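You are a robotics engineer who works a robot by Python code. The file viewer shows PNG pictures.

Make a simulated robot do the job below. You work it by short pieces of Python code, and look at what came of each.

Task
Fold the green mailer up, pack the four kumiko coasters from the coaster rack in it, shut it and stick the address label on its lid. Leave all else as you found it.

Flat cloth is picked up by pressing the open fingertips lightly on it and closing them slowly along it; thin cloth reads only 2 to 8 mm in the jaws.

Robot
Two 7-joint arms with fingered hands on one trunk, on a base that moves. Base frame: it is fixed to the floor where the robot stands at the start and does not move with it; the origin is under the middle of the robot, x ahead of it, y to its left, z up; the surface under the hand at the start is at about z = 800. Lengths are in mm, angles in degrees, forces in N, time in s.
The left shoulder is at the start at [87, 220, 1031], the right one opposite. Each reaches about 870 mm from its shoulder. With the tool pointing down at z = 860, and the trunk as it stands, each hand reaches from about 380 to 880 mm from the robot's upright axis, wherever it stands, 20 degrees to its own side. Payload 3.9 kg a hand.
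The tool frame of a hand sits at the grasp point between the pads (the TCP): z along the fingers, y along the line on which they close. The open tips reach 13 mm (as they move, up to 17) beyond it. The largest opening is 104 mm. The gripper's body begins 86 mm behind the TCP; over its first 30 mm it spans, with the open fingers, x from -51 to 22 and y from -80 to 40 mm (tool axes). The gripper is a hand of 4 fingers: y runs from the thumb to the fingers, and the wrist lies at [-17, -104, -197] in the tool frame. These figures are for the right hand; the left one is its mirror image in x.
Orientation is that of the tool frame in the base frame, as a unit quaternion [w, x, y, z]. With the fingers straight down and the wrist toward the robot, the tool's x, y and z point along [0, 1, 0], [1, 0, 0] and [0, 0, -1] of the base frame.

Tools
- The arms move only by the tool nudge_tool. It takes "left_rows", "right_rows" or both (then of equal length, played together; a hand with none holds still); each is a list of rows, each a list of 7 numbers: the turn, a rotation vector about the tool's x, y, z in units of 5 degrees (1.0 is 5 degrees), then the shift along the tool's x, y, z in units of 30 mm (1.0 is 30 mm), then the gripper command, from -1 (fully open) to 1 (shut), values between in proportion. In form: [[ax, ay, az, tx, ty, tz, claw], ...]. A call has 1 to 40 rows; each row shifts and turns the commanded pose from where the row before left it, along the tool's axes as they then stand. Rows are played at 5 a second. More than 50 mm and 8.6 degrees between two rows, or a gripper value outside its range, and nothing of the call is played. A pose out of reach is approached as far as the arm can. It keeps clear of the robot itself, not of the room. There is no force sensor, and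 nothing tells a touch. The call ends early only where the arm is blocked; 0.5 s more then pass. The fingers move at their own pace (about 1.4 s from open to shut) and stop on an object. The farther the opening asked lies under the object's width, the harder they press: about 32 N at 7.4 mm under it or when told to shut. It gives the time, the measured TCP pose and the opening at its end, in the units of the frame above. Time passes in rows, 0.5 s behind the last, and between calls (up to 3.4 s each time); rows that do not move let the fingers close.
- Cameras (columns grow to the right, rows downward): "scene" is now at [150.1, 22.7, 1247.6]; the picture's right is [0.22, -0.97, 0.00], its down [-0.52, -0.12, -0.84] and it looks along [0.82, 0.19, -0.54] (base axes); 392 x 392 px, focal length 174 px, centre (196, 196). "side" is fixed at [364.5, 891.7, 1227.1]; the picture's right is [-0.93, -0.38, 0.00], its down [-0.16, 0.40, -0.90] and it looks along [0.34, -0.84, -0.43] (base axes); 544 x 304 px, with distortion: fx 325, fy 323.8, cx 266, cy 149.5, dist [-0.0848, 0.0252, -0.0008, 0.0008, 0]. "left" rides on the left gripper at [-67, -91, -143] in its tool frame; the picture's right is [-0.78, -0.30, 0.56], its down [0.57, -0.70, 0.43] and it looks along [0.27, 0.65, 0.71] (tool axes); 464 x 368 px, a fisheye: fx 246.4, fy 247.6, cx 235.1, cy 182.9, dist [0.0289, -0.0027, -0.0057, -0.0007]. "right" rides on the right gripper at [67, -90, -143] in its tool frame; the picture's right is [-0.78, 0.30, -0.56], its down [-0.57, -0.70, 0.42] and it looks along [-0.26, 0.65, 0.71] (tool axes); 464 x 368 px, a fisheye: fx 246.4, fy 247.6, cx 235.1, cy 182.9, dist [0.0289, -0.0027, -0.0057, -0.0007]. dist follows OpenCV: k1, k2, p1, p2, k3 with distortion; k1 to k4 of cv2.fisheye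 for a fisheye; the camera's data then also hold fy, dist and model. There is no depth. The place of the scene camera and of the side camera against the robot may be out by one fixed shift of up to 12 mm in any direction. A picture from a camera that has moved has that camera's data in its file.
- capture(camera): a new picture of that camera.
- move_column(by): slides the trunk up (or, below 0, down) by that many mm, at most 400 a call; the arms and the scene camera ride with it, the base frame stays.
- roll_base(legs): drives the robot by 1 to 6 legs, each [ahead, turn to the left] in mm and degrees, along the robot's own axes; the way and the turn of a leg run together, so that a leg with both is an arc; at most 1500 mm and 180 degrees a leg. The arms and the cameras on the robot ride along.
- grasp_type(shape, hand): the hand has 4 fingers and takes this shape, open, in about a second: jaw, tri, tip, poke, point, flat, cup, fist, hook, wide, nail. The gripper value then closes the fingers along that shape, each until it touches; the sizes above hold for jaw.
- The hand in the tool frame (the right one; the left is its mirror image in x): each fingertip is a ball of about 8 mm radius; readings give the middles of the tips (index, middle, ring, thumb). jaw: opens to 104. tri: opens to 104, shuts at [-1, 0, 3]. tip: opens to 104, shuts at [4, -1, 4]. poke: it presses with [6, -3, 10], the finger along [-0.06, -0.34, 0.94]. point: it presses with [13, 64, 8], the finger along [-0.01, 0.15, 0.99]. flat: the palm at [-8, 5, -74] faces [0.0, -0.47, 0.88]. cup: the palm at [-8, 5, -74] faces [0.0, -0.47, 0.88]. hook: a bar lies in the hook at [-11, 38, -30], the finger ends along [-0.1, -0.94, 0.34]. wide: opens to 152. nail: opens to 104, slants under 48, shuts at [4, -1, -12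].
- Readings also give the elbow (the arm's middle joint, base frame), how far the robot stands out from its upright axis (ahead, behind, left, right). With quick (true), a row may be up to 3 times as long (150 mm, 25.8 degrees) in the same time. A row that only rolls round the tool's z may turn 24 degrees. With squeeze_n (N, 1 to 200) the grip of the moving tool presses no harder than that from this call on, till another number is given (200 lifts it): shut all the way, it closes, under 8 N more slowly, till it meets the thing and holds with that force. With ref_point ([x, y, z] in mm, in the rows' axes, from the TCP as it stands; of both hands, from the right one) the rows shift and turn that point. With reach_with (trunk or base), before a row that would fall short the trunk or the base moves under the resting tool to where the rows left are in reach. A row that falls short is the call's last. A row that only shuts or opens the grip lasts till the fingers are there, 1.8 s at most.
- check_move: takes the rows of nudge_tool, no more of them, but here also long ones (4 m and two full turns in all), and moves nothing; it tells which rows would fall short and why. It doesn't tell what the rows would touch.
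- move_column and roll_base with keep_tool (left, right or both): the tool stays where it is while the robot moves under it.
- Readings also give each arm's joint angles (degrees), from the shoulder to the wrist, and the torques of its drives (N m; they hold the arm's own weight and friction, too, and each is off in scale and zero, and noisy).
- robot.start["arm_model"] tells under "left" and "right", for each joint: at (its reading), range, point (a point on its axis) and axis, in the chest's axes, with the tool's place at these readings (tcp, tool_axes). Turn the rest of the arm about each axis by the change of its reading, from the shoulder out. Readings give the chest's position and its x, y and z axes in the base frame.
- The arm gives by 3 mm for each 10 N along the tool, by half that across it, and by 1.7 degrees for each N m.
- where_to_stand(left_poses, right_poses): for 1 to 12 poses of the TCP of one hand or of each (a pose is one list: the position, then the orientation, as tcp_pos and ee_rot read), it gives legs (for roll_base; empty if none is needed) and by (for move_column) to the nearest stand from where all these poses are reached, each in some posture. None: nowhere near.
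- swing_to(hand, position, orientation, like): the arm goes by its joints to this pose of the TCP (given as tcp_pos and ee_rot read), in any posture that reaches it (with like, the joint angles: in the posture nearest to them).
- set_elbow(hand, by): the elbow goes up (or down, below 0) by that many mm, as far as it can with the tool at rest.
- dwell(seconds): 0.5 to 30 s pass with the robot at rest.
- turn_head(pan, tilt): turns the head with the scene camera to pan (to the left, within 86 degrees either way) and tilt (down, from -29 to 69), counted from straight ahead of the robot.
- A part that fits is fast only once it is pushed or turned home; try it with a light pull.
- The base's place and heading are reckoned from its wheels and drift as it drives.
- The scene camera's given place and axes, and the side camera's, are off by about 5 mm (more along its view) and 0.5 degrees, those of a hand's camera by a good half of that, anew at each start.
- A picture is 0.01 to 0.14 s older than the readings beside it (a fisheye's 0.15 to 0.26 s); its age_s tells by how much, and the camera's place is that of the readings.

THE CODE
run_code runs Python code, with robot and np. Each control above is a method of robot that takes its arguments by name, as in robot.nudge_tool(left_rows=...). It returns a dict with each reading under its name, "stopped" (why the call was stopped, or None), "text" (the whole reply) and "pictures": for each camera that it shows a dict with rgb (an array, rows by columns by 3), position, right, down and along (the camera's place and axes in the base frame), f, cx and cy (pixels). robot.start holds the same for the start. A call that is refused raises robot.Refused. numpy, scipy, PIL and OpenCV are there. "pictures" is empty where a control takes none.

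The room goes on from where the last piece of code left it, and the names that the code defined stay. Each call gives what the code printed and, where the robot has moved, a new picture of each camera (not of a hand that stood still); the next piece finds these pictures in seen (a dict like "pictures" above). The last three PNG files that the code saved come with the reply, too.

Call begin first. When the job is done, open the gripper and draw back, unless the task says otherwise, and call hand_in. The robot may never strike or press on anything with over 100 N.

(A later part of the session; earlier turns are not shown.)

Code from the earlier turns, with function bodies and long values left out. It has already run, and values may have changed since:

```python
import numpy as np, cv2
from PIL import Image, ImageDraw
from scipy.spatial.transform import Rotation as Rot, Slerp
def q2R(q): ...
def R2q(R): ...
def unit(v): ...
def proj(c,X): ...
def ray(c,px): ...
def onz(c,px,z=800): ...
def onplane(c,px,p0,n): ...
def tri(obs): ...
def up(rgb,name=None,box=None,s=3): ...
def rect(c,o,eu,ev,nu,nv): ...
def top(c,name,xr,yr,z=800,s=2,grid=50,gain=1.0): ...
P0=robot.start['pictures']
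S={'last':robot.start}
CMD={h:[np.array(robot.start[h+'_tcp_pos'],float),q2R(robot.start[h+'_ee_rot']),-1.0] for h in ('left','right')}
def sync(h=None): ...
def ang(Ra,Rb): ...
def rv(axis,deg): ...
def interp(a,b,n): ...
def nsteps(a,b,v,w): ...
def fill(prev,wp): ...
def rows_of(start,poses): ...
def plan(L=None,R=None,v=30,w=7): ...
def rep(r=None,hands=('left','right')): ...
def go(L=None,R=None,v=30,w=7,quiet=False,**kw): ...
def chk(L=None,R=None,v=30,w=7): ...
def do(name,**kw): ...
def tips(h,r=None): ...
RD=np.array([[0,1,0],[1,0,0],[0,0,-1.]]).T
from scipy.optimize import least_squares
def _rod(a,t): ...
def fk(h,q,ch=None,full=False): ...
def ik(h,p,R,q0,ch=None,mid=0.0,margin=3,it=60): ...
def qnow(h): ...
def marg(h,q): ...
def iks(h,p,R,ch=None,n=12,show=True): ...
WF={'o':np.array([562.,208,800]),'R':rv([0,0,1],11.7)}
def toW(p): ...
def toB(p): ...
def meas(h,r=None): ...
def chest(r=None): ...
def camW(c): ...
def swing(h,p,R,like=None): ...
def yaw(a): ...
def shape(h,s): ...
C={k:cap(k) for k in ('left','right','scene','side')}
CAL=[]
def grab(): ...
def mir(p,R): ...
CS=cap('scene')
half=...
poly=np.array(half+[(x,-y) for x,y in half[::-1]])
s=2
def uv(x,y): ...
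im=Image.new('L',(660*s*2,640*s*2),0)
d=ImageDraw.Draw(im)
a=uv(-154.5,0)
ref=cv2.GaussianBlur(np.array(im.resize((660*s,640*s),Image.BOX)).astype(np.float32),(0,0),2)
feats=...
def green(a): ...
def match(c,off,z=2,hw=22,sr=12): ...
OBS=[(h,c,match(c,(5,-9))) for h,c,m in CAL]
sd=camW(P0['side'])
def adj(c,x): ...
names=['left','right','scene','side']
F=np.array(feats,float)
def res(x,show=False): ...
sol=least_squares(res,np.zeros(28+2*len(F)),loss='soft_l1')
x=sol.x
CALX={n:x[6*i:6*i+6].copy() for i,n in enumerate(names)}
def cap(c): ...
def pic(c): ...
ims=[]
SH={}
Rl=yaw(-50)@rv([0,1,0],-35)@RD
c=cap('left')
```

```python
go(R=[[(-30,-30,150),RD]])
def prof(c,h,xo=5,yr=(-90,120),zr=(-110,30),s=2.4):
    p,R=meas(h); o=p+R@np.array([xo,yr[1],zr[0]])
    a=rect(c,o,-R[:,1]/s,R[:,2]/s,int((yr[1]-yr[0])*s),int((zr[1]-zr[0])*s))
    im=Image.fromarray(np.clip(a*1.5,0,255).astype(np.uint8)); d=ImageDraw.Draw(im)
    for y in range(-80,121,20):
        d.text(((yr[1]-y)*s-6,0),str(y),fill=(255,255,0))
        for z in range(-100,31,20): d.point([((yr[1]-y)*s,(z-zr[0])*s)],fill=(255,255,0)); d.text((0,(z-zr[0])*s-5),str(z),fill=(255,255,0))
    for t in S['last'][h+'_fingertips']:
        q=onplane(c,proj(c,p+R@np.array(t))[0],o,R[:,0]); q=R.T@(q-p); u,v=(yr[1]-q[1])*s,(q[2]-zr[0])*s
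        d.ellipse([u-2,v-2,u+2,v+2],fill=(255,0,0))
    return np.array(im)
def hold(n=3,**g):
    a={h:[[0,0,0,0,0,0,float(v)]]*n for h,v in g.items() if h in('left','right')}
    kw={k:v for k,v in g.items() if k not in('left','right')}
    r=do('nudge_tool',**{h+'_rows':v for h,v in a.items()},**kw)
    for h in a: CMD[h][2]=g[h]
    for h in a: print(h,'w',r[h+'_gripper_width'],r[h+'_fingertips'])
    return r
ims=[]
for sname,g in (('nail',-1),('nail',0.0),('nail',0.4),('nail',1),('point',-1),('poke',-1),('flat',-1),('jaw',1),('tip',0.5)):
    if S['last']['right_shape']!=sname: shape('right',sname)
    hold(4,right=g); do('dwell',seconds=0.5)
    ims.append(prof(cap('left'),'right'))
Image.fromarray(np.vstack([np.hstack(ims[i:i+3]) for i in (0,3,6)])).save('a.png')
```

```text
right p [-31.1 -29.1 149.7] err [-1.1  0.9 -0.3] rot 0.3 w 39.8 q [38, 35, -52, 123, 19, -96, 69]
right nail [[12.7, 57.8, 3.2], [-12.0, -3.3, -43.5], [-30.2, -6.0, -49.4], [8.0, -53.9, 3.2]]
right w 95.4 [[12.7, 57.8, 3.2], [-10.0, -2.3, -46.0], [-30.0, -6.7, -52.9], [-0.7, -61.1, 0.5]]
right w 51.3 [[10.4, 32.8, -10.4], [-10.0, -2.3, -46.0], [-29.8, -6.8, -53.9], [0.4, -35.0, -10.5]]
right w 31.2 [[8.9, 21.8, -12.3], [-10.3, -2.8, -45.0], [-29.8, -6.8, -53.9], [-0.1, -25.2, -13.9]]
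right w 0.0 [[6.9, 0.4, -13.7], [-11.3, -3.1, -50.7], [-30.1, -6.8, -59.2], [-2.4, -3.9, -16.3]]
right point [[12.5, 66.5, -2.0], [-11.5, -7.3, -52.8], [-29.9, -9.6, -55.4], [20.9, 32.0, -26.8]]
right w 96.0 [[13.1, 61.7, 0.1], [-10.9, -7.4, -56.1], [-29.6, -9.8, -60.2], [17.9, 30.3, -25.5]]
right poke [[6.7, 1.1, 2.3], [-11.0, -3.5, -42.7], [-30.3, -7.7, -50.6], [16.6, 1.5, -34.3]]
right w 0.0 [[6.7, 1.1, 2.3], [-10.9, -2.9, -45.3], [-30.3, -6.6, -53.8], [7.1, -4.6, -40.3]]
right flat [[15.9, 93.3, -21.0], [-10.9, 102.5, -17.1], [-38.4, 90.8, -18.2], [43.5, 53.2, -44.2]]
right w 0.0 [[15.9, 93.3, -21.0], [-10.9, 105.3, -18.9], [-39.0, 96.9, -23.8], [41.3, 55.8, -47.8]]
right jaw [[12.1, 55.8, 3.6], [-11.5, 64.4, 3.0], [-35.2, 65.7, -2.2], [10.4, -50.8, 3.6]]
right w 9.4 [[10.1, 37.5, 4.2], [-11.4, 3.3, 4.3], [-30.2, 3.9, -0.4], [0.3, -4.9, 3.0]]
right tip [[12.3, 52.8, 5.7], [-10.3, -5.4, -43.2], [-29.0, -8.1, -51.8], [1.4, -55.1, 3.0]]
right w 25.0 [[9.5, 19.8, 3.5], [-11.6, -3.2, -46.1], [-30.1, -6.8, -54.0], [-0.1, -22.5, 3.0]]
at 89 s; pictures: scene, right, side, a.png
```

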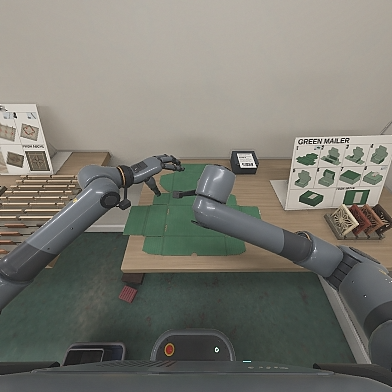

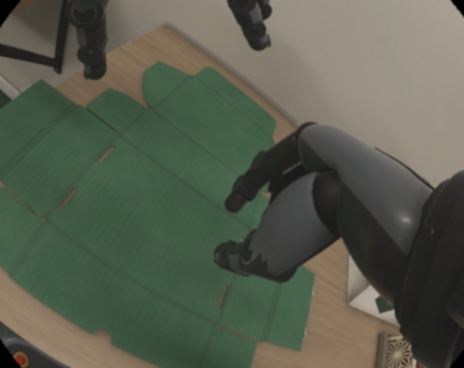

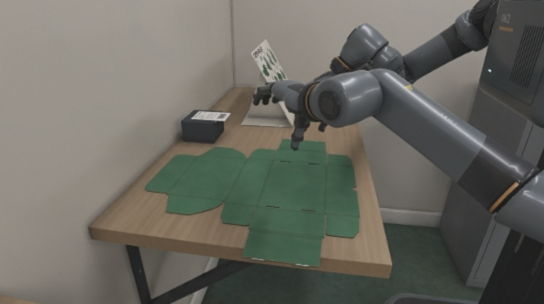

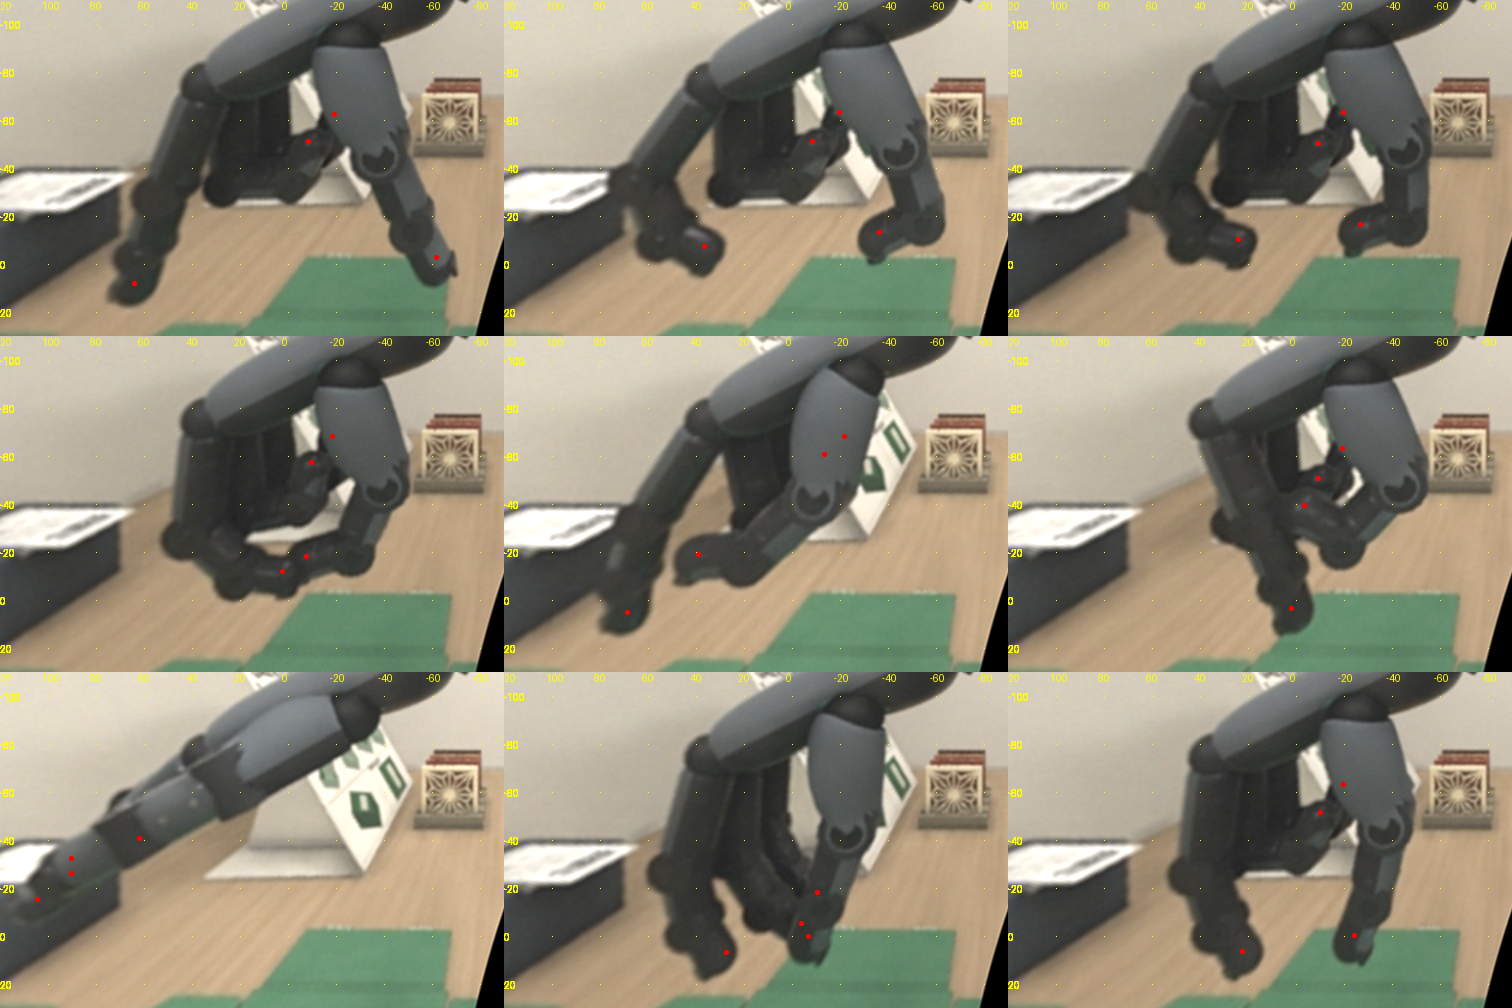

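```python
shape('right','nail')
RLh=yaw(-85)@RD
iks('left',np.array([10,100,12.]),RLh)
go(L=[[(10,110,120),RLh],[(10,100,25)]],R=[[(-130,-70,120),RD,0.1],[(-130,-60,60)]])
def wrench(h):
    q=qnow(h); a,B,pts,axs=fk(h,q,None,True)
    J=np.vstack([np.cross(axs,a-pts).T/1000,axs.T])
    return J,np.array(S['last'][h+'_joint torques'])
def state(h,t0=None):
    p,R=meas(h); J,t=wrench(h)
    s=''
    if t0 is not None: s='F '+str(np.linalg.lstsq(J[:3].T,t-t0,rcond=None)[0].round(1))
    print(h,'cmd',CMD[h][0].round(1),'err',(p-CMD[h][0]).round(1),'tipz',tips(h)[:,2].round(1),s)
    return t
np.set_printoptions(suppress=True,linewidth=160)
t0=state('left')
for z in (18,15,13,12,11):
    go(L=[[(10,100,z)]],quiet=True); state('left',t0)
```

```text
right nail [[12.0, 57.0, 3.1], [-11.6, -3.2, -46.1], [-30.1, -6.8, -54.0], [0.0, -58.6, 1.4]]
   left [57, 51, -78, 71, -59, 48, 105] margin 67 elbow [-245.  395.  321.] wrist [ 18. 205. 208.]
   left [39, 43, -47, 92, 84, -63, -47] margin 52 elbow [-282.  387.  251.] wrist [ 18. 205. 208.]
   left [103, 34, -139, 76, -161, -33, -105] margin 3 elbow [-179.  267.  486.] wrist [ 18. 205. 208.]
left p [ 8.8 99.1 22.3] err [-1.2 -0.9 -2.7] rot 0.3 w 103.4 q [39, 43, -45, 93, 83, -65, -46]
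right p [-130.8  -59.3   60.2] err [-0.8  0.7  0.2] rot 0.5 w 46.5 q [20, 44, -63, 134, 1, -89, 76]
left cmd [ 10. 100.  25.] err [-1.2 -0.9 -2.7] tipz [19.1 18.3 22.7 21.4] 
left cmd [ 10. 100.  18.] err [ 0.2 -2.4 -0.7] tipz [14.1 13.3 17.7 16.4] F [ 1.3 -1.7 -1.1]
left cmd [ 10. 100.  15.] err [-0.6 -3.   0.7] tipz [12.6 11.8 16.3 14.7] F [ 0.4 -0.6 -1.2]
left cmd [ 10. 100.  13.] err [-0.7 -3.1  2.2] tipz [12.3 11.6 16.1 13.9] F [ 2.3 -2.5 -5.9]
left cmd [ 10. 100.  12.] err [ 0.2 -2.2  1.3] tipz [10.7 10.  14.5 11.8] F [-1.7 -0.4 -4.6]
left cmd [ 10. 100.  11.] err [ 0.2 -2.2  2. ] tipz [10.5 11.  14.3 11.4] F [ 2.8 -2.3 -7.8]
at 96 s; pictures: scene, right, left, side
```

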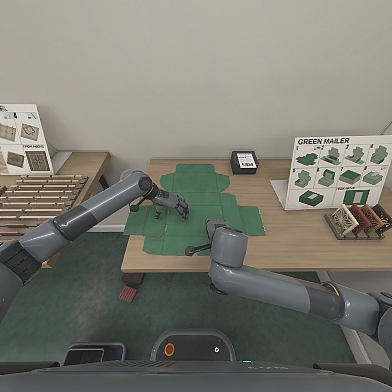

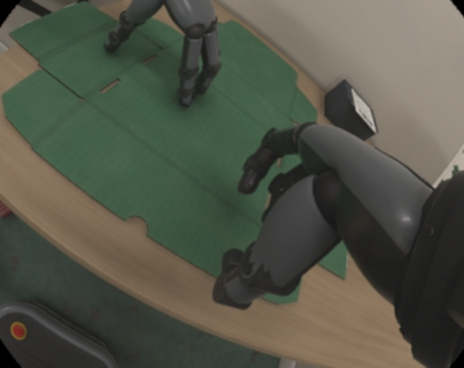

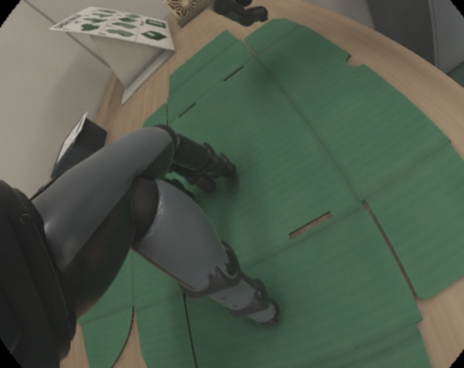

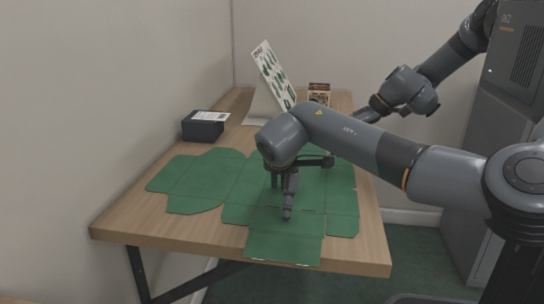

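```python
Rn=rv([0,1,0],-5)@RD
print(S['last']['right_fingertips'])
th=np.array(S['last']['right_fingertips'][3])
def at(pt,off,R): return np.asarray(pt,float)-R@np.asarray(off,float)
go(R=[[at((-168,-55,25),th,Rn),Rn]])
t0=state('right')
for z in (16,13,11,10,9):
    go(R=[[at((-168,-55,z),th,Rn),Rn]],quiet=True); state('right',t0)
print(tips('right'))
c=cap('right'); up(c,'a.png',(150,180,330,340),5)
```

```text
[[9.9, 30.2, -12.1], [-11.6, -3.8, -45.3], [-30.1, -6.8, -54.0], [1.2, -31.9, -12.2]]
right p [-137.6  -55.5   15. ] err [-2.4  0.7 -0.6] rot 0.3 w 46.5 q [17, 44, -70, 128, -12, -82, 82]
right cmd [-135.2  -56.2   15.6] err [-2.4  0.7 -0.6] tipz [29.7 59.8 68.1 24.4] 
right cmd [-135.2  -56.2    6.6] err [-1.   0.8  0.4] tipz [21.7 51.8 60.1 16.4] F [-0.8  0.1 -0.2]
right cmd [-135.2  -56.2    3.6] err [-1.8 -0.2 -0.2] tipz [18.1 48.2 56.5 12.8] F [ 0.8  1.9 -1.2]
right cmd [-135.2  -56.2    1.6] err [-2.2  1.9 -0.2] tipz [16.1 46.2 54.5 10.8] F [ 0.7  1.1 -0.6]
right cmd [-135.2  -56.2    0.6] err [-0.8 -0.2 -0.2] tipz [15.1 45.2 53.5  9.8] F [-0.3  0.1 -0.2]
right cmd [-135.2  -56.2   -0.4] err [-0.5 -0.5 -0.6] tipz [13.7 43.8 52.1  8.4] F [ 0.5  1.2 -0.5]
[[-106.66807093  -46.64714208   13.66091709]
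 [-143.26611693  -68.41584009   43.78062519]
 [-146.90061159  -86.95616355   52.14643983]
 [-168.50269496  -55.66115623    8.43245453]]
at 100 s; pictures: scene, right, side, a.png
```

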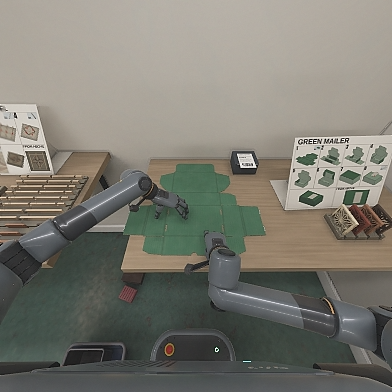

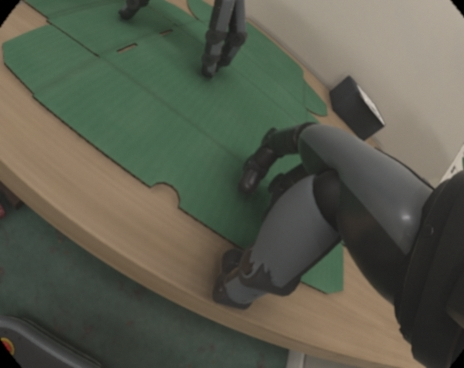

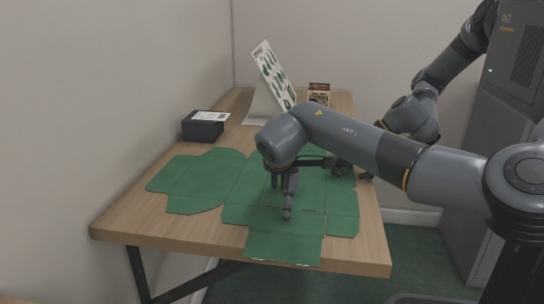

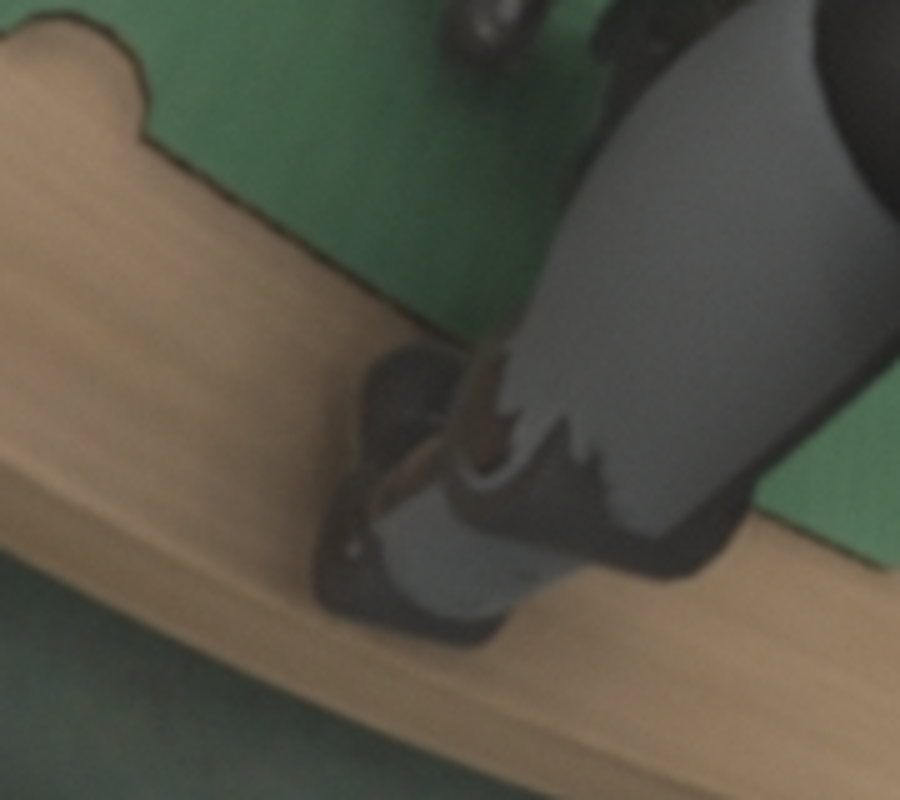

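```python
for z in (8,7,6):
    go(R=[[at((-168,-55,z),th,Rn),Rn]],quiet=True); state('right',t0)
print(tips('right'))
```

```text
right cmd [-135.2  -56.2   -1.4] err [-0.4 -0.8 -0.2] tipz [13.1 43.2 51.5  8.8] F [-1.   0.3  0.2]
right cmd [-135.2  -56.2   -2.4] err [-0.6 -0.4  0.6] tipz [12.8 43.  51.4  8.7] F [ 3.3  2.  -5.5]
right cmd [-135.2  -56.2   -3.4] err [-0.6 -0.3  1.6] tipz [12.8 43.  51.4  8.7] F [ 1.6  1.6 -3.9]
[[-106.69337481  -46.5701193    12.78445887]
 [-143.23555872  -68.30339106   42.99743115]
 [-146.87011442  -86.84198503   51.36705113]
 [-168.93255473  -56.10976946    8.69305842]]
at 101 s; pictures: scene, side
```

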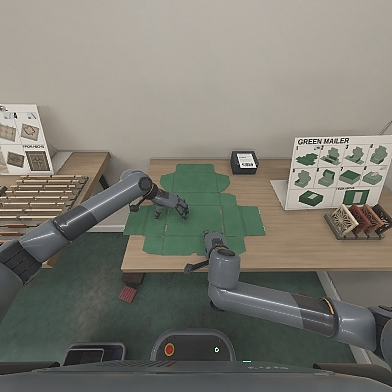

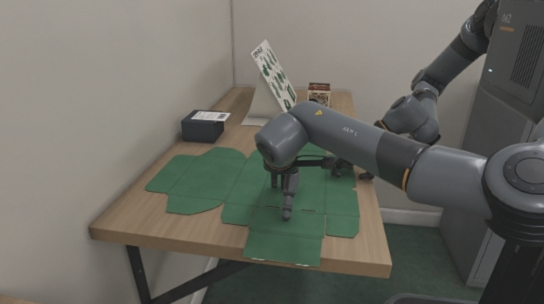

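```python
go(R=[[at((-168,-55,7.3),th,Rn),Rn],[at((-158,-55,7.3),th,Rn),Rn]],v=4,quiet=True); state('right',t0)
ims=[]
for xx in (-153,-149):
    go(R=[[at((xx,-55,7.3),th,Rn),Rn]],v=2,quiet=True); state('right',t0); print(tips('right')[3])
    ims.append(np.array(up(cap('right'),None,(120,150,330,340),3)))
go(R=[[at((-147,-55,17),th,Rn),Rn]],v=3,quiet=True); state('right',t0); print(tips('right')[3])
ims.append(np.array(up(cap('right'),None,(120,150,330,340),3)))
Image.fromarray(np.hstack(ims)).save('a.png')
```

```text
right cmd [-125.2  -56.2   -2.1] err [-2.6  0.4 -0.2] tipz [12.3 42.5 50.8  7.6] F [ 3.4  1.6 -6. ]
right cmd [-120.2  -56.2   -2.1] err [-2.7  1.1 -0.3] tipz [12.2 42.4 50.7  8.3] F [ 8.3  3.  -4.7]
[-157.38196257  -55.98043428    8.32316476]
right cmd [-116.2  -56.2   -2.1] err [-3.2  0.7  0.7] tipz [13.  43.4 51.8  7.7] F [ 6.7  1.9 -3.6]
[-151.82191094  -55.40681069    7.68266992]
right cmd [-114.2  -56.2    7.6] err [ 0.1 -0.8 -0.4] tipz [21.9 52.  60.4 17.8] F [ 2.3  1.2 -0.3]
[-145.34537625  -55.62793989   17.83082519]
at 106 s; pictures: scene, right, side, a.png
```

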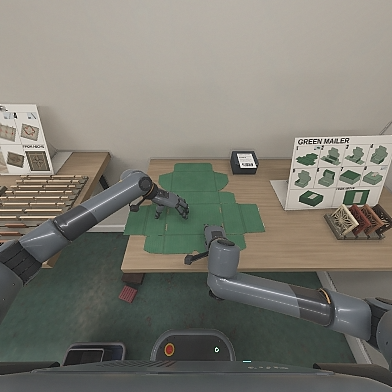

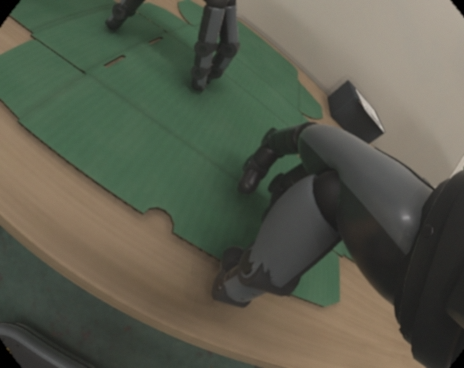

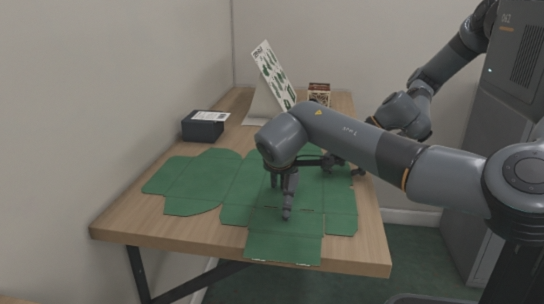

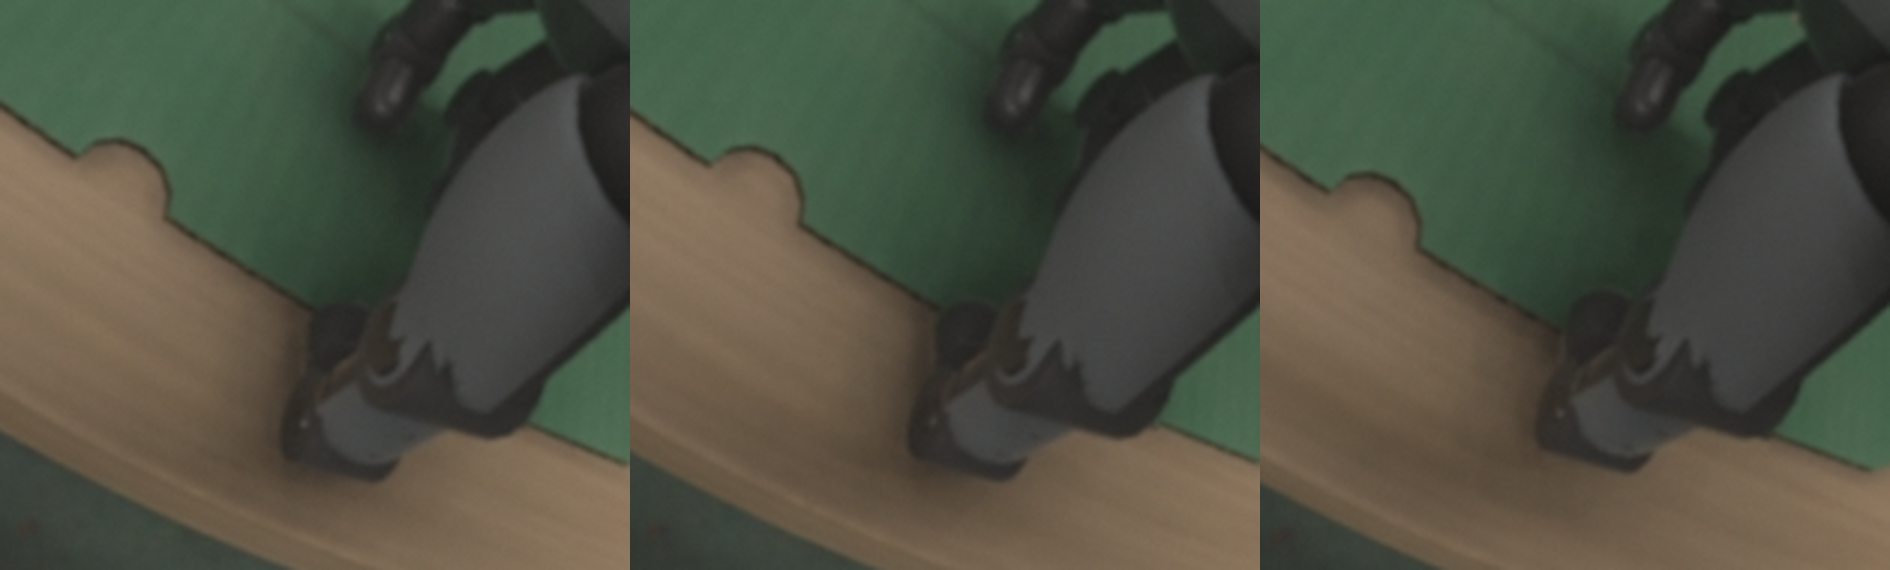

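```python
lib5 = r'''
def _sym(h): return h+[(x,-y) for x,y in h[::-1]]
def _my(h): return [(x,-y) for x,y in h]
_fe=[(-79.5,118),(-151,118),(-148,164),(-136,190.5),(-84,190.5),(-79.5,187)]
_be=[(80.5,118),(153.3,118),(149.5,164),(138,190.5),(85,190.5),(80.5,187)]
_wg=[(157,110.5),(162,128),(178,148.5),(200,166.5),(222,177.5),(274,177.5),(299,110.5)]
_ou=[(-77.3,120.4),(-77.3,199),(77.3,199),(77.3,120.4)]
_st=[(-73.5,199),(-73.5,206.5),(73.5,206.5),(73.5,199)]
_in=[(-73.3,206.5),(-72,281),(72,281),(73.3,206.5)]
X_=(1,0,0);Y_=(0,1,0);NX=(-1,0,0);NY=(0,-1,0)
PAN={'floor':(None,None,None,_sym([(-77.3,120.4),(77.3,120.4)])),
 'F':('floor',(-77.3,0),Y_,[(-77.3,118),(-153.2,118),(-153.2,11),(-146,8),(-143,0),(-146,-8),(-153.2,-11),(-153.2,-118),(-77.3,-118)]),
 'B':('floor',(77.3,0),NY,_sym([(77.3,118),(156.3,118)])),
 'lid':('B',(156.3,0),NY,_sym([(156.3,110.5),(305.6,110.5)])),
 'T':('lid',(305.6,0),NY,_sym([(305.6,104.3),(360,104.3),(371.5,99),(376.3,87)])),
 'FL':('F',(0,118),X_,_fe),'FR':('F',(0,-118),NX,_my(_fe)),
 'BL':('B',(0,118),X_,_be),'BR':('B',(0,-118),NX,_my(_be)),
 'WL':('lid',(0,110.5),X_,_wg),'WR':('lid',(0,-110.5),NX,_my(_wg)),
 'OL':('floor',(0,120.4),X_,_ou),'SL':('OL',(0,199),X_,_st),'IL':('SL',(0,206.5),X_,_in),
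 'OR':('floor',(0,-120.4),NX,_my(_ou)),'SR':('OR',(0,-199),NX,_my(_st)),'IR':('SR',(0,-206.5),NX,_my(_in))}
HZ=1.3
def frames(b):
    R0=yaw(b.get('yaw',0))@rv([0,1,0],b.get('pitch',0))@rv([1,0,0],b.get('roll',0))
    T={'floor':(R0,np.array([b['x'],b['y'],b.get('z',0)+HZ]))}
    for n,(par,p,ax,poly) in PAN.items():
        if par is None: continue
        R,t=T[par]; Ri=_rod(np.array(ax,float),np.radians(b.get(n,0))); p3=np.array([p[0],p[1],0.])
        T[n]=(R@Ri,t+R@(p3-Ri@p3))
    return T
def pt(b,n,x,y,z=0):
    R,t=frames(b)[n]; return R@np.array([x,y,z],float)+t
def polys(b):
    T=frames(b); return {n:np.c_[np.array(PAN[n][3],float),np.zeros(len(PAN[n][3]))]@T[n][0].T+T[n][1] for n in PAN}
def dense(P,k=5):
    Q=np.roll(P,-1,0); t=np.arange(k)/k
    return (P[:,None]*(1-t[None,:,None])+Q[:,None]*t[None,:,None]).reshape(-1,3)
def autobox(c,b,m=15):
    p=np.vstack([proj(c,P) for P in polys(b).values()]); h,w=c['rgb'].shape[:2]
    return (int(max(0,p[:,0].min()-m)),int(max(0,p[:,1].min()-m)),int(min(w,p[:,0].max()+m)),int(min(h,p[:,1].max()+m)))
def over(c,b,name=None,box=None,s=None,gain=1.3,draw=True,pts=None,size=900):
    box=box or autobox(c,b); s=s or min(6,size/max(box[2]-box[0],box[3]-box[1]))
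    im=up(np.clip(c['rgb']*float(gain),0,255),None,box,s); d=ImageDraw.Draw(im)
    if draw:
        for n,P in polys(b).items():
            p=(proj(c,dense(P))-box[:2])*s
            if np.abs(p).max()<6000: d.line([tuple(q) for q in p]+[tuple(p[0])],fill=(255,255,0),width=1)
    if pts is not None:
        for q in (proj(c,pts)-box[:2])*s: d.ellipse([q[0]-3,q[1]-3,q[0]+3,q[1]+3],outline=(255,0,0))
    if name: im.save(name)
    return im
def masks(c):
    a=cv2.GaussianBlur(c['rgb'].astype(np.float32),(0,0),0.6); sm=a.sum(-1)+10
    g=(a[...,1]-a[...,0])/sm; gb=(a[...,1]-a[...,2])/sm
    G=(g>0.05)&(gb>0.035)
    Bg=((g<-0.025)&(sm>150))|((sm>370)&(g<0.01))
    return G,Bg,g
def edges(c):
    G,Bg,g=masks(c)
    cs,_=cv2.findContours(((g>0.028)).astype(np.uint8),cv2.RETR_LIST,cv2.CHAIN_APPROX_NONE)
    k=np.ones((5,5),np.uint8); ok=(cv2.dilate(G.astype(np.uint8),k)>0)&(cv2.dilate(Bg.astype(np.uint8),k)>0)
    P=np.vstack([q[:,0] for q in cs]); P=P[ok[P[:,1],P[:,0]]]
    gy,gx=np.gradient(g); v=g[P[:,1],P[:,0]]; G2=np.c_[gx[P[:,1],P[:,0]],gy[P[:,1],P[:,0]]]
    st=np.clip(-(v-0.028)[:,None]*G2/((G2**2).sum(1)[:,None]+1e-9),-1,1)
    return P+st+0.5
def segs(c,b,only=None):
    A=[];B=[]
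    for n,P in polys(b).items():
        if only and n not in only: continue
        p=proj(c,dense(P,4)); A.append(p); B.append(np.roll(p,-1,0))
    return np.vstack(A),np.vstack(B)
def sdist(P,A,B):
    D=B-A; t=np.clip(((P[:,None]-A)*D).sum(-1)/((D*D).sum(-1)+1e-9),0,1)
    return np.linalg.norm(P[:,None]-(A+t[...,None]*D),axis=-1).min(1)
def fit(b,cams,keys,thr=(10,5,2.5),verbose=True,prior=0.02):
    b=dict(b); E=[edges(c) for c in cams]; b0=dict(b)
    for th in thr:
        Ps=[]
        for c,e in zip(cams,E):
            e=e[::max(1,len(e)//500)]; Ps.append(e[sdist(e,*segs(c,b))<th])
        def f(x):
            bb=dict(b); bb.update(zip(keys,x))
            return np.concatenate([sdist(P,*segs(c,bb)) for c,P in zip(cams,Ps) if len(P)]+[prior*(x-np.array([b0.get(k,0) for k in keys]))])
        s=least_squares(f,[b.get(k,0) for k in keys],loss='cauchy',f_scale=th/3,max_nfev=25,diff_step=None,x_scale=1.0)
        b.update(zip(keys,[float(v) for v in s.x]))
    if verbose: print({k:round(b[k],1) for k in keys},'n',[len(P) for P in Ps],'rms %.2f'%np.sqrt((s.fun**2).mean()))
    return b
def look(*names):
    do('dwell',seconds=0.5) if False else None
    return [cap(n) for n in (names or ('left','right','scene','side'))]
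def sheet(ims,name,cols=2):
    W=max(i.width for i in ims); rows=[ims[i:i+cols] for i in range(0,len(ims),cols)]
    out=Image.new('RGB',(max(sum(i.width for i in r) for r in rows),sum(max(i.height for i in r) for r in rows))); y=0
    for r in rows:
        x=0
        for i in r: out.paste(i,(x,y)); x+=i.width
        y+=max(i.height for i in r)
    out.save(name)
'''
open('lib5.py','w').write(lib5); exec(lib5)
go(R=[[(-125,-60,70)]])
K=look()
BX=fit({'x':0,'y':0,'yaw':1},K,['x','y','yaw'])
sheet([over(c,BX,size=750) for c in K],'a.png')
top(K[1],'b.png',(-260,0),(-200,300),0,2,gain=1.3)
```

```text
right p [-125.6  -59.5   69.5] err [-0.6  0.5 -0.5] rot 0.2 w 45.7 q [20, 45, -65, 134, -5, -88, 78]
{'x': 7.0, 'y': 1.8, 'yaw': 1.6} n [578, 537, 305, 453] rms 0.67
at 107 s; pictures: scene, right, side, a.png, b.png
```

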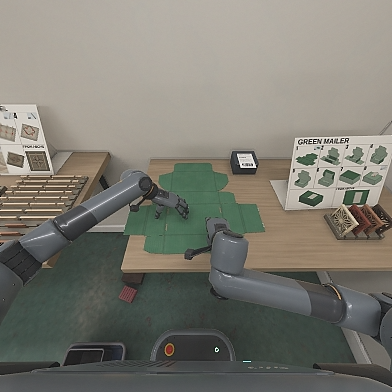

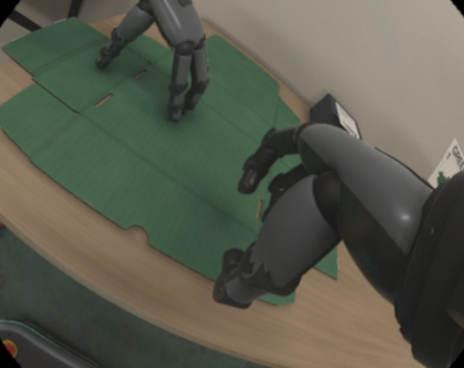

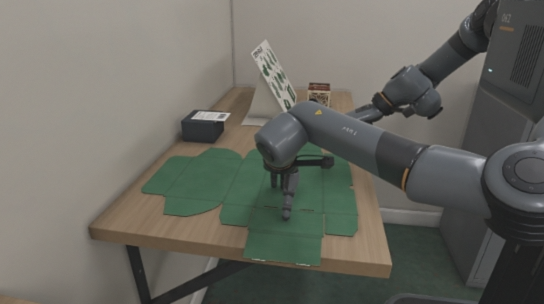

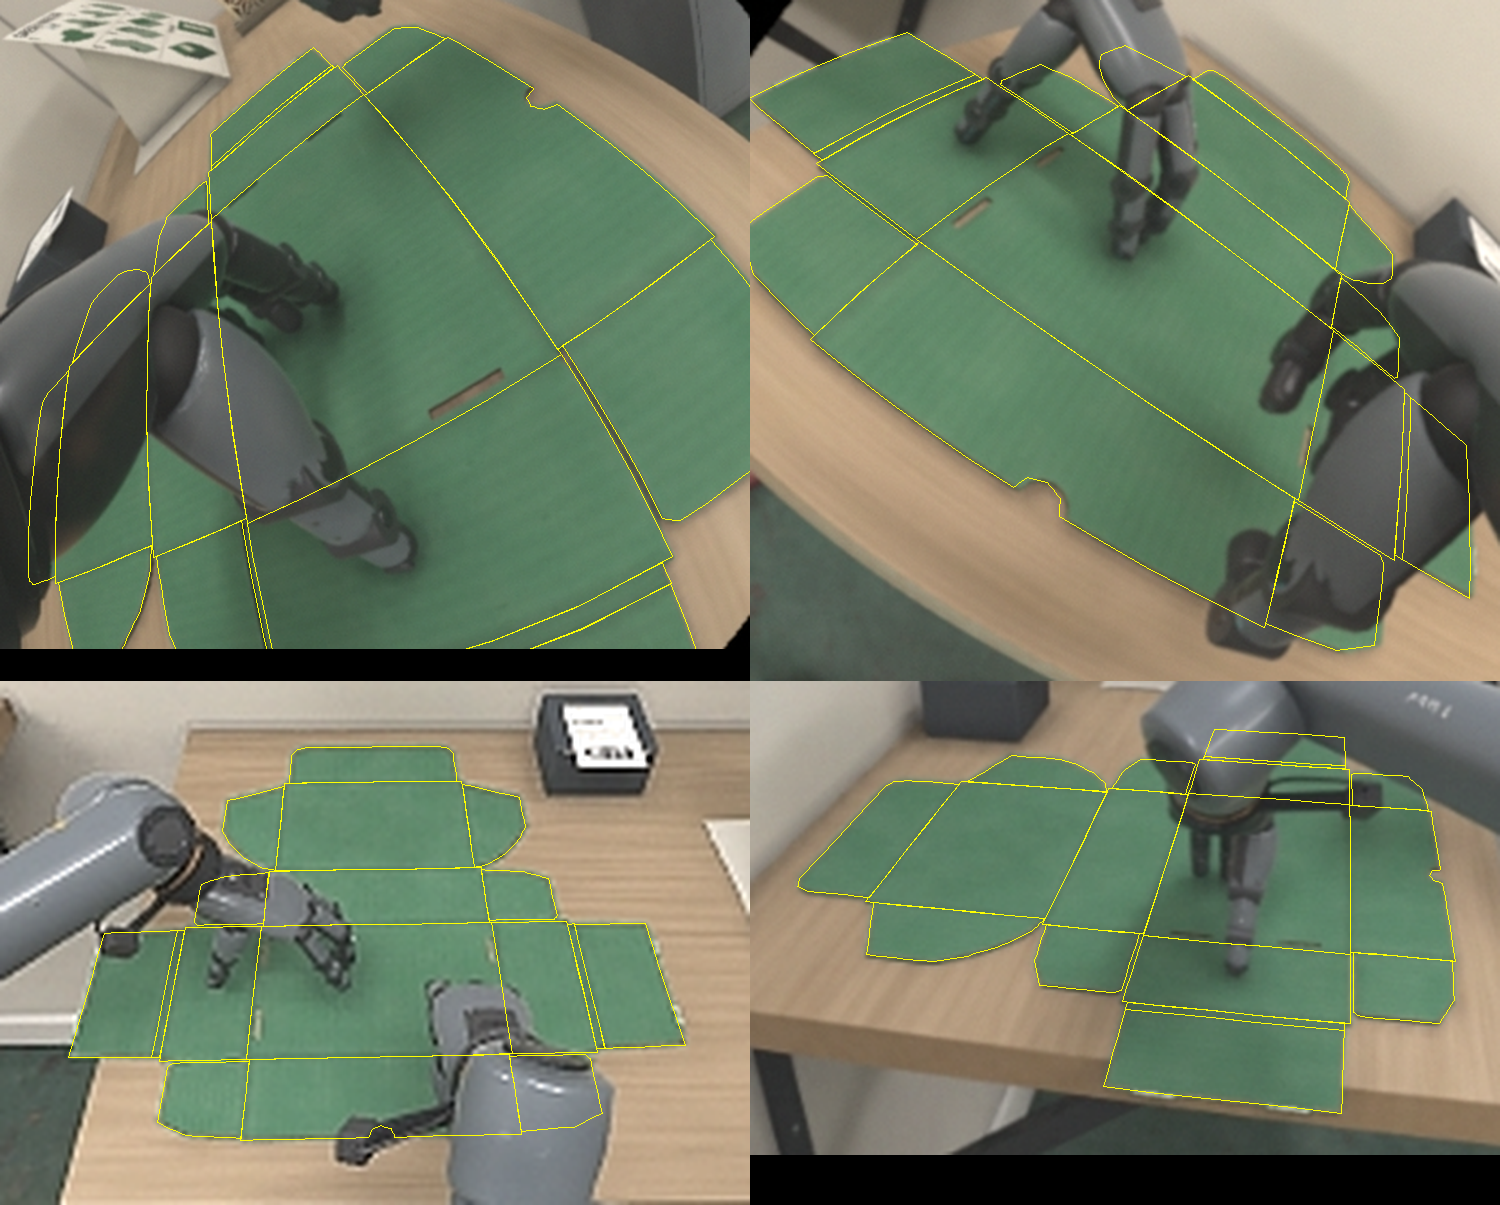

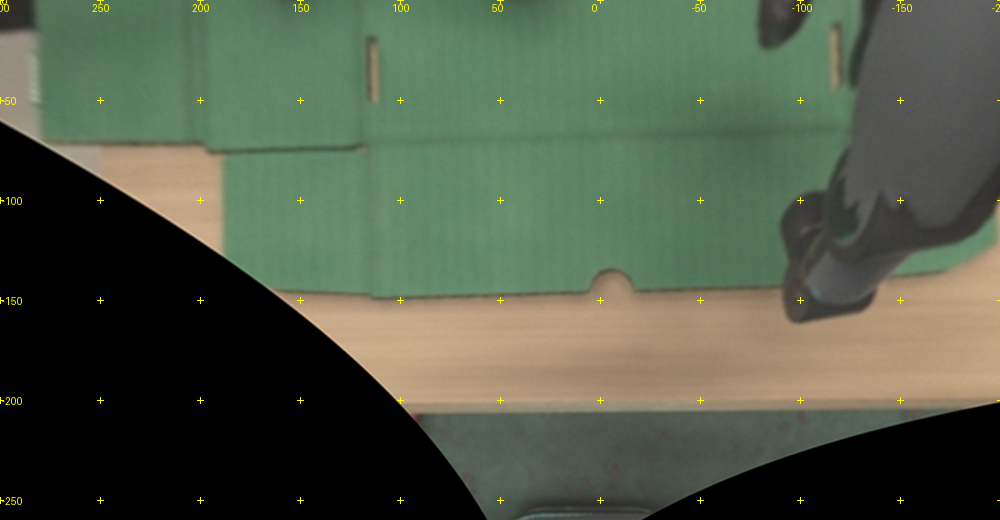

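```python
ims=[]
for pan in (86,-86):
    do('turn_head',pan=pan,tilt=45); c=cap('scene'); ims.append(up(c,None,None,2))
do('turn_head',pan=0,tilt=48)
sheet(ims,'a.png')
shape('right','jaw')
RRh=yaw(85)@RD
go(R=[[(-40,-120,90),yaw(40)@RD],[(10,-100,60),RRh],[(10,-100,20)]])
```

```text
right jaw [[11.2, 58.2, 1.6], [-11.6, 53.2, 4.8], [-33.9, 50.8, 1.4], [-0.3, -58.2, 2.1]]
right p [  9.1 -99.1  18.6] err [-0.9  0.9 -1.4] rot 0.3 w 97.5 q [48, 52, -60, 94, 95, -54, -47]
at 119 s; pictures: scene, right, side, a.png
```

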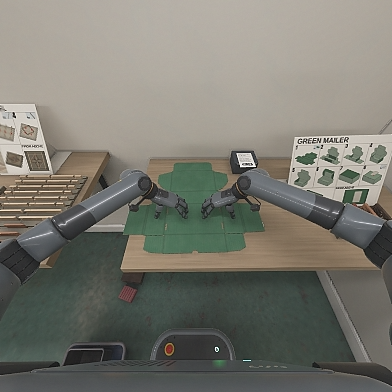

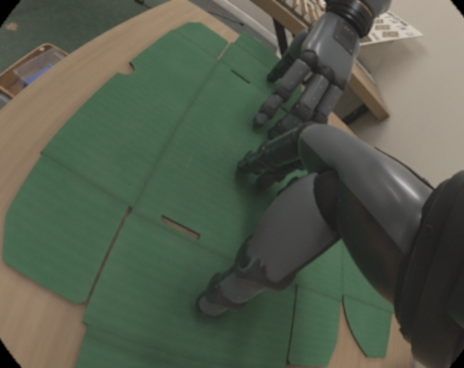

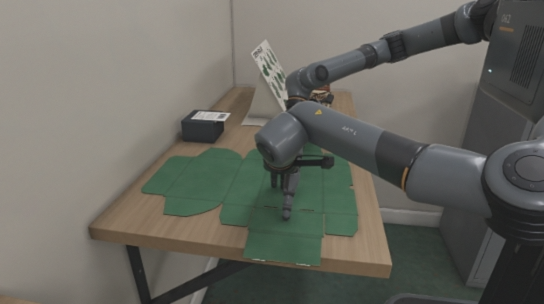

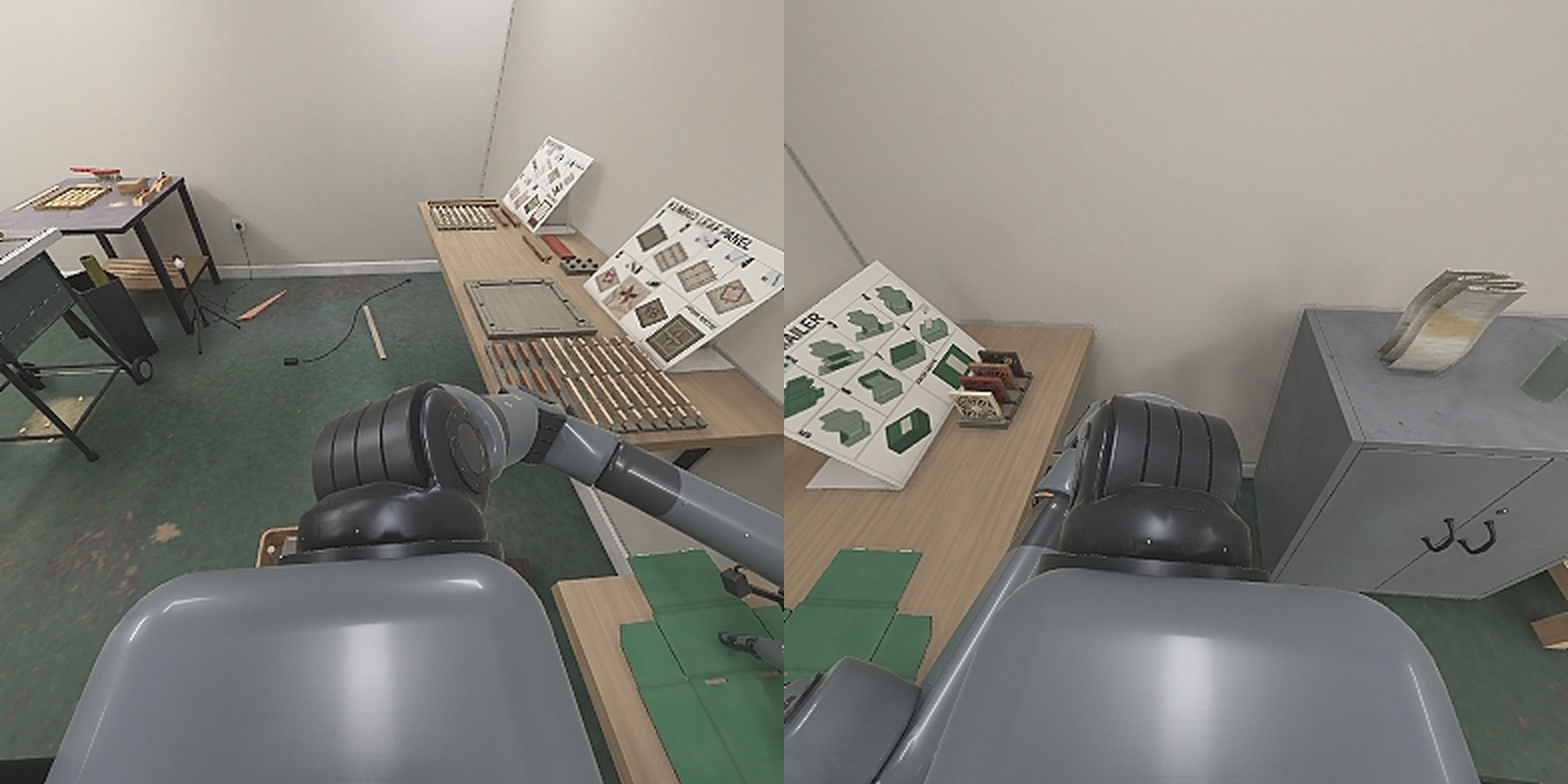

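```python
ims=[]
for c in (CAL[-2][1],CAL[4][1],CAL[5][1],CAL[7][1],CAL[6][1]):
    ims.append(top(c,None,(-1100,100),(-700,900),-750,0.42,grid=200,gain=1.6))
ims.append(top(cap('right'),None,(-1100,100),(-700,900),-750,0.42,grid=200,gain=1.6))
sheet(ims,'a.png',3)
print(chest()[0])
```

```text
[-550.67181462    2.80579626  402.2       ]
at 121 s; pictures: none, as the robot has not moved
```

View /workdir/runs/start0/a.png

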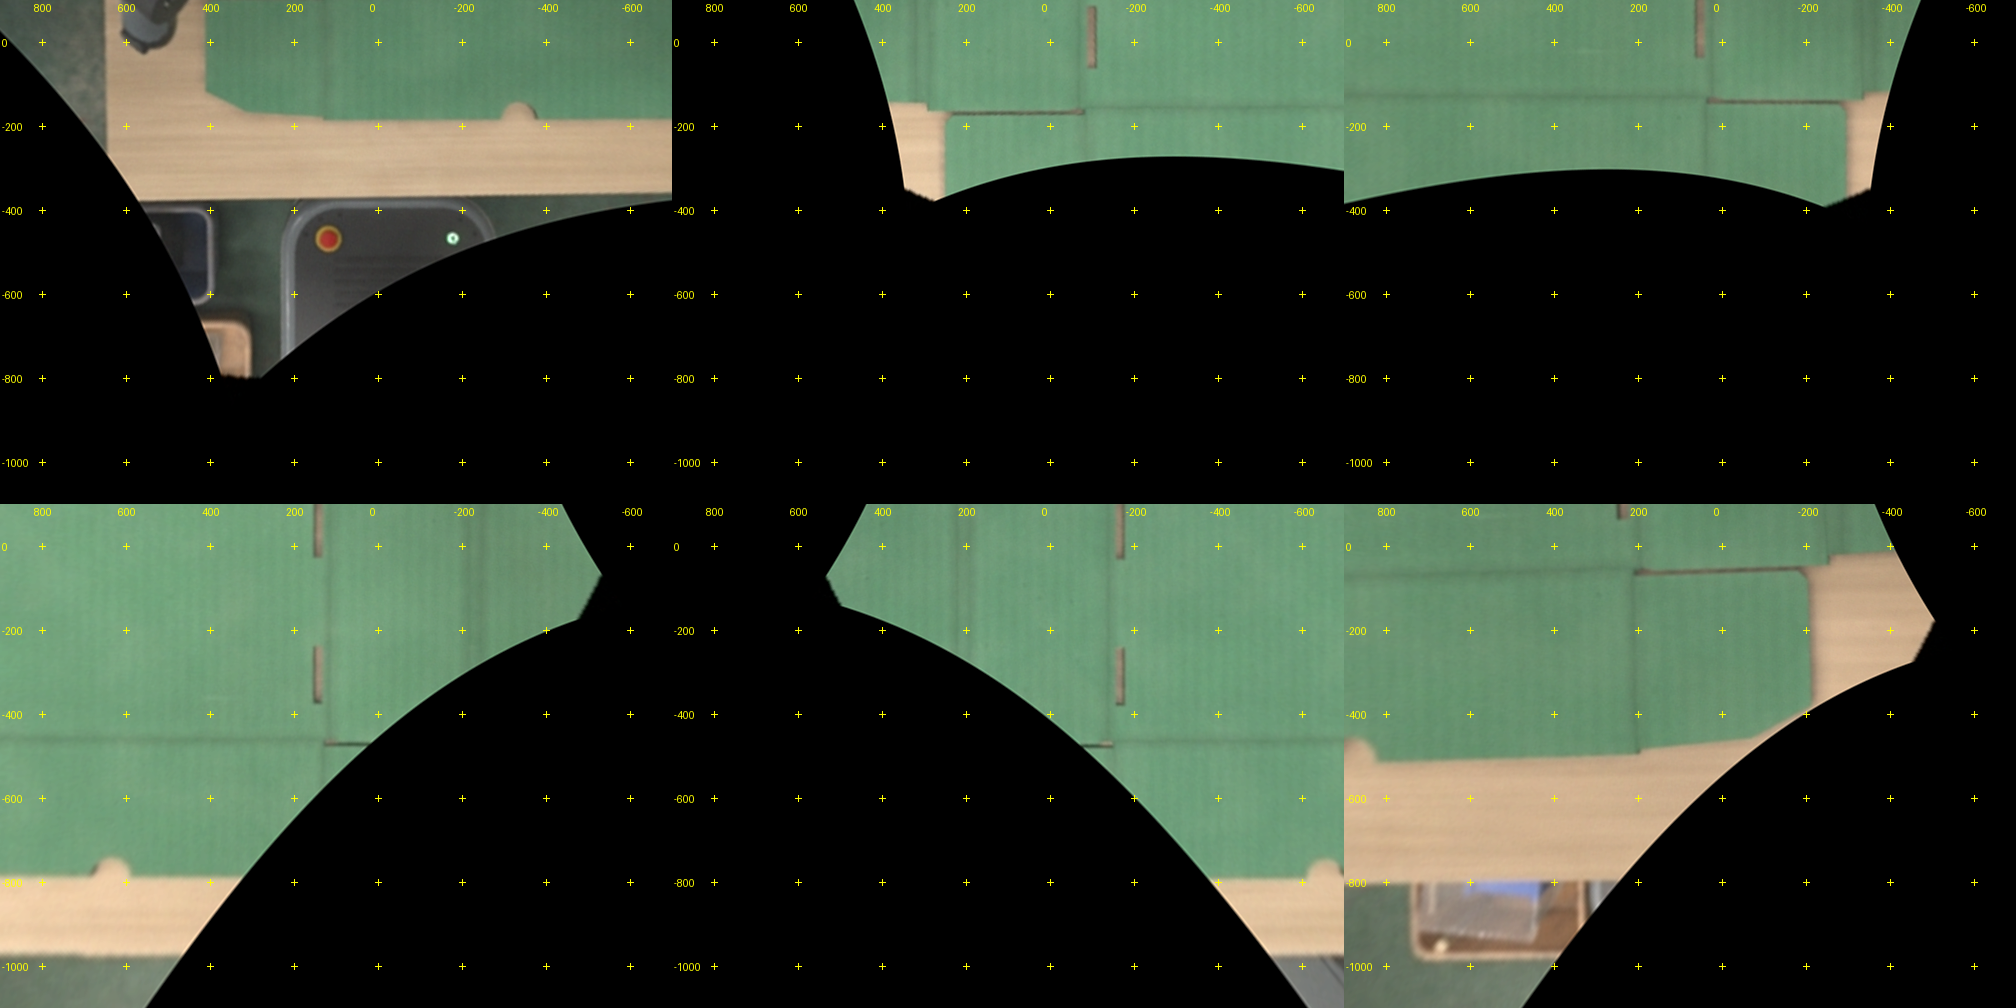

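```python
t0=state('right')
go(L=[[(10,100,10)]],R=[[(10,-100,10)]],v=3,quiet=True); state('right',t0); state('left')
go(L=[[(-15,125,10)]],R=[[(-15,-75,10)]],v=8,quiet=True); state('right',t0); state('left')
K=look()
BX=fit({'x':-18,'y':27,'yaw':1.6},K,['x','y','yaw'],thr=(15,6,2.5))
sheet([over(c,BX,size=600) for c in K],'a.png')
```

```text
right cmd [  10. -100.   20.] err [-0.9  0.9 -1.4] tipz [16.5 14.6 17.8 17.5] 
right cmd [  10. -100.   10.] err [-1.7  1.7  4.7] tipz [13.4 11.6 15.1 12.6] F [ 2.   0.9 -8. ]
left cmd [ 10. 100.  10.] err [ 0.5 -2.9  4.3] tipz [12.  11.8 16.2 12.4] 
right cmd [-15. -75.  10.] err [ 1.2 -1.4  3.5] tipz [12.2 10.6 13.9 11.4] F [-4.2  1.5 -8.2]
left cmd [-15. 125.  10.] err [ 1.8 -4.5  3.3] tipz [11.  10.7 14.9 11.4] 
{'x': 7.2, 'y': 1.2, 'yaw': 1.6} n [680, 488, 326, 453] rms 0.55
at 128 s; pictures: scene, right, left, side, a.png
```

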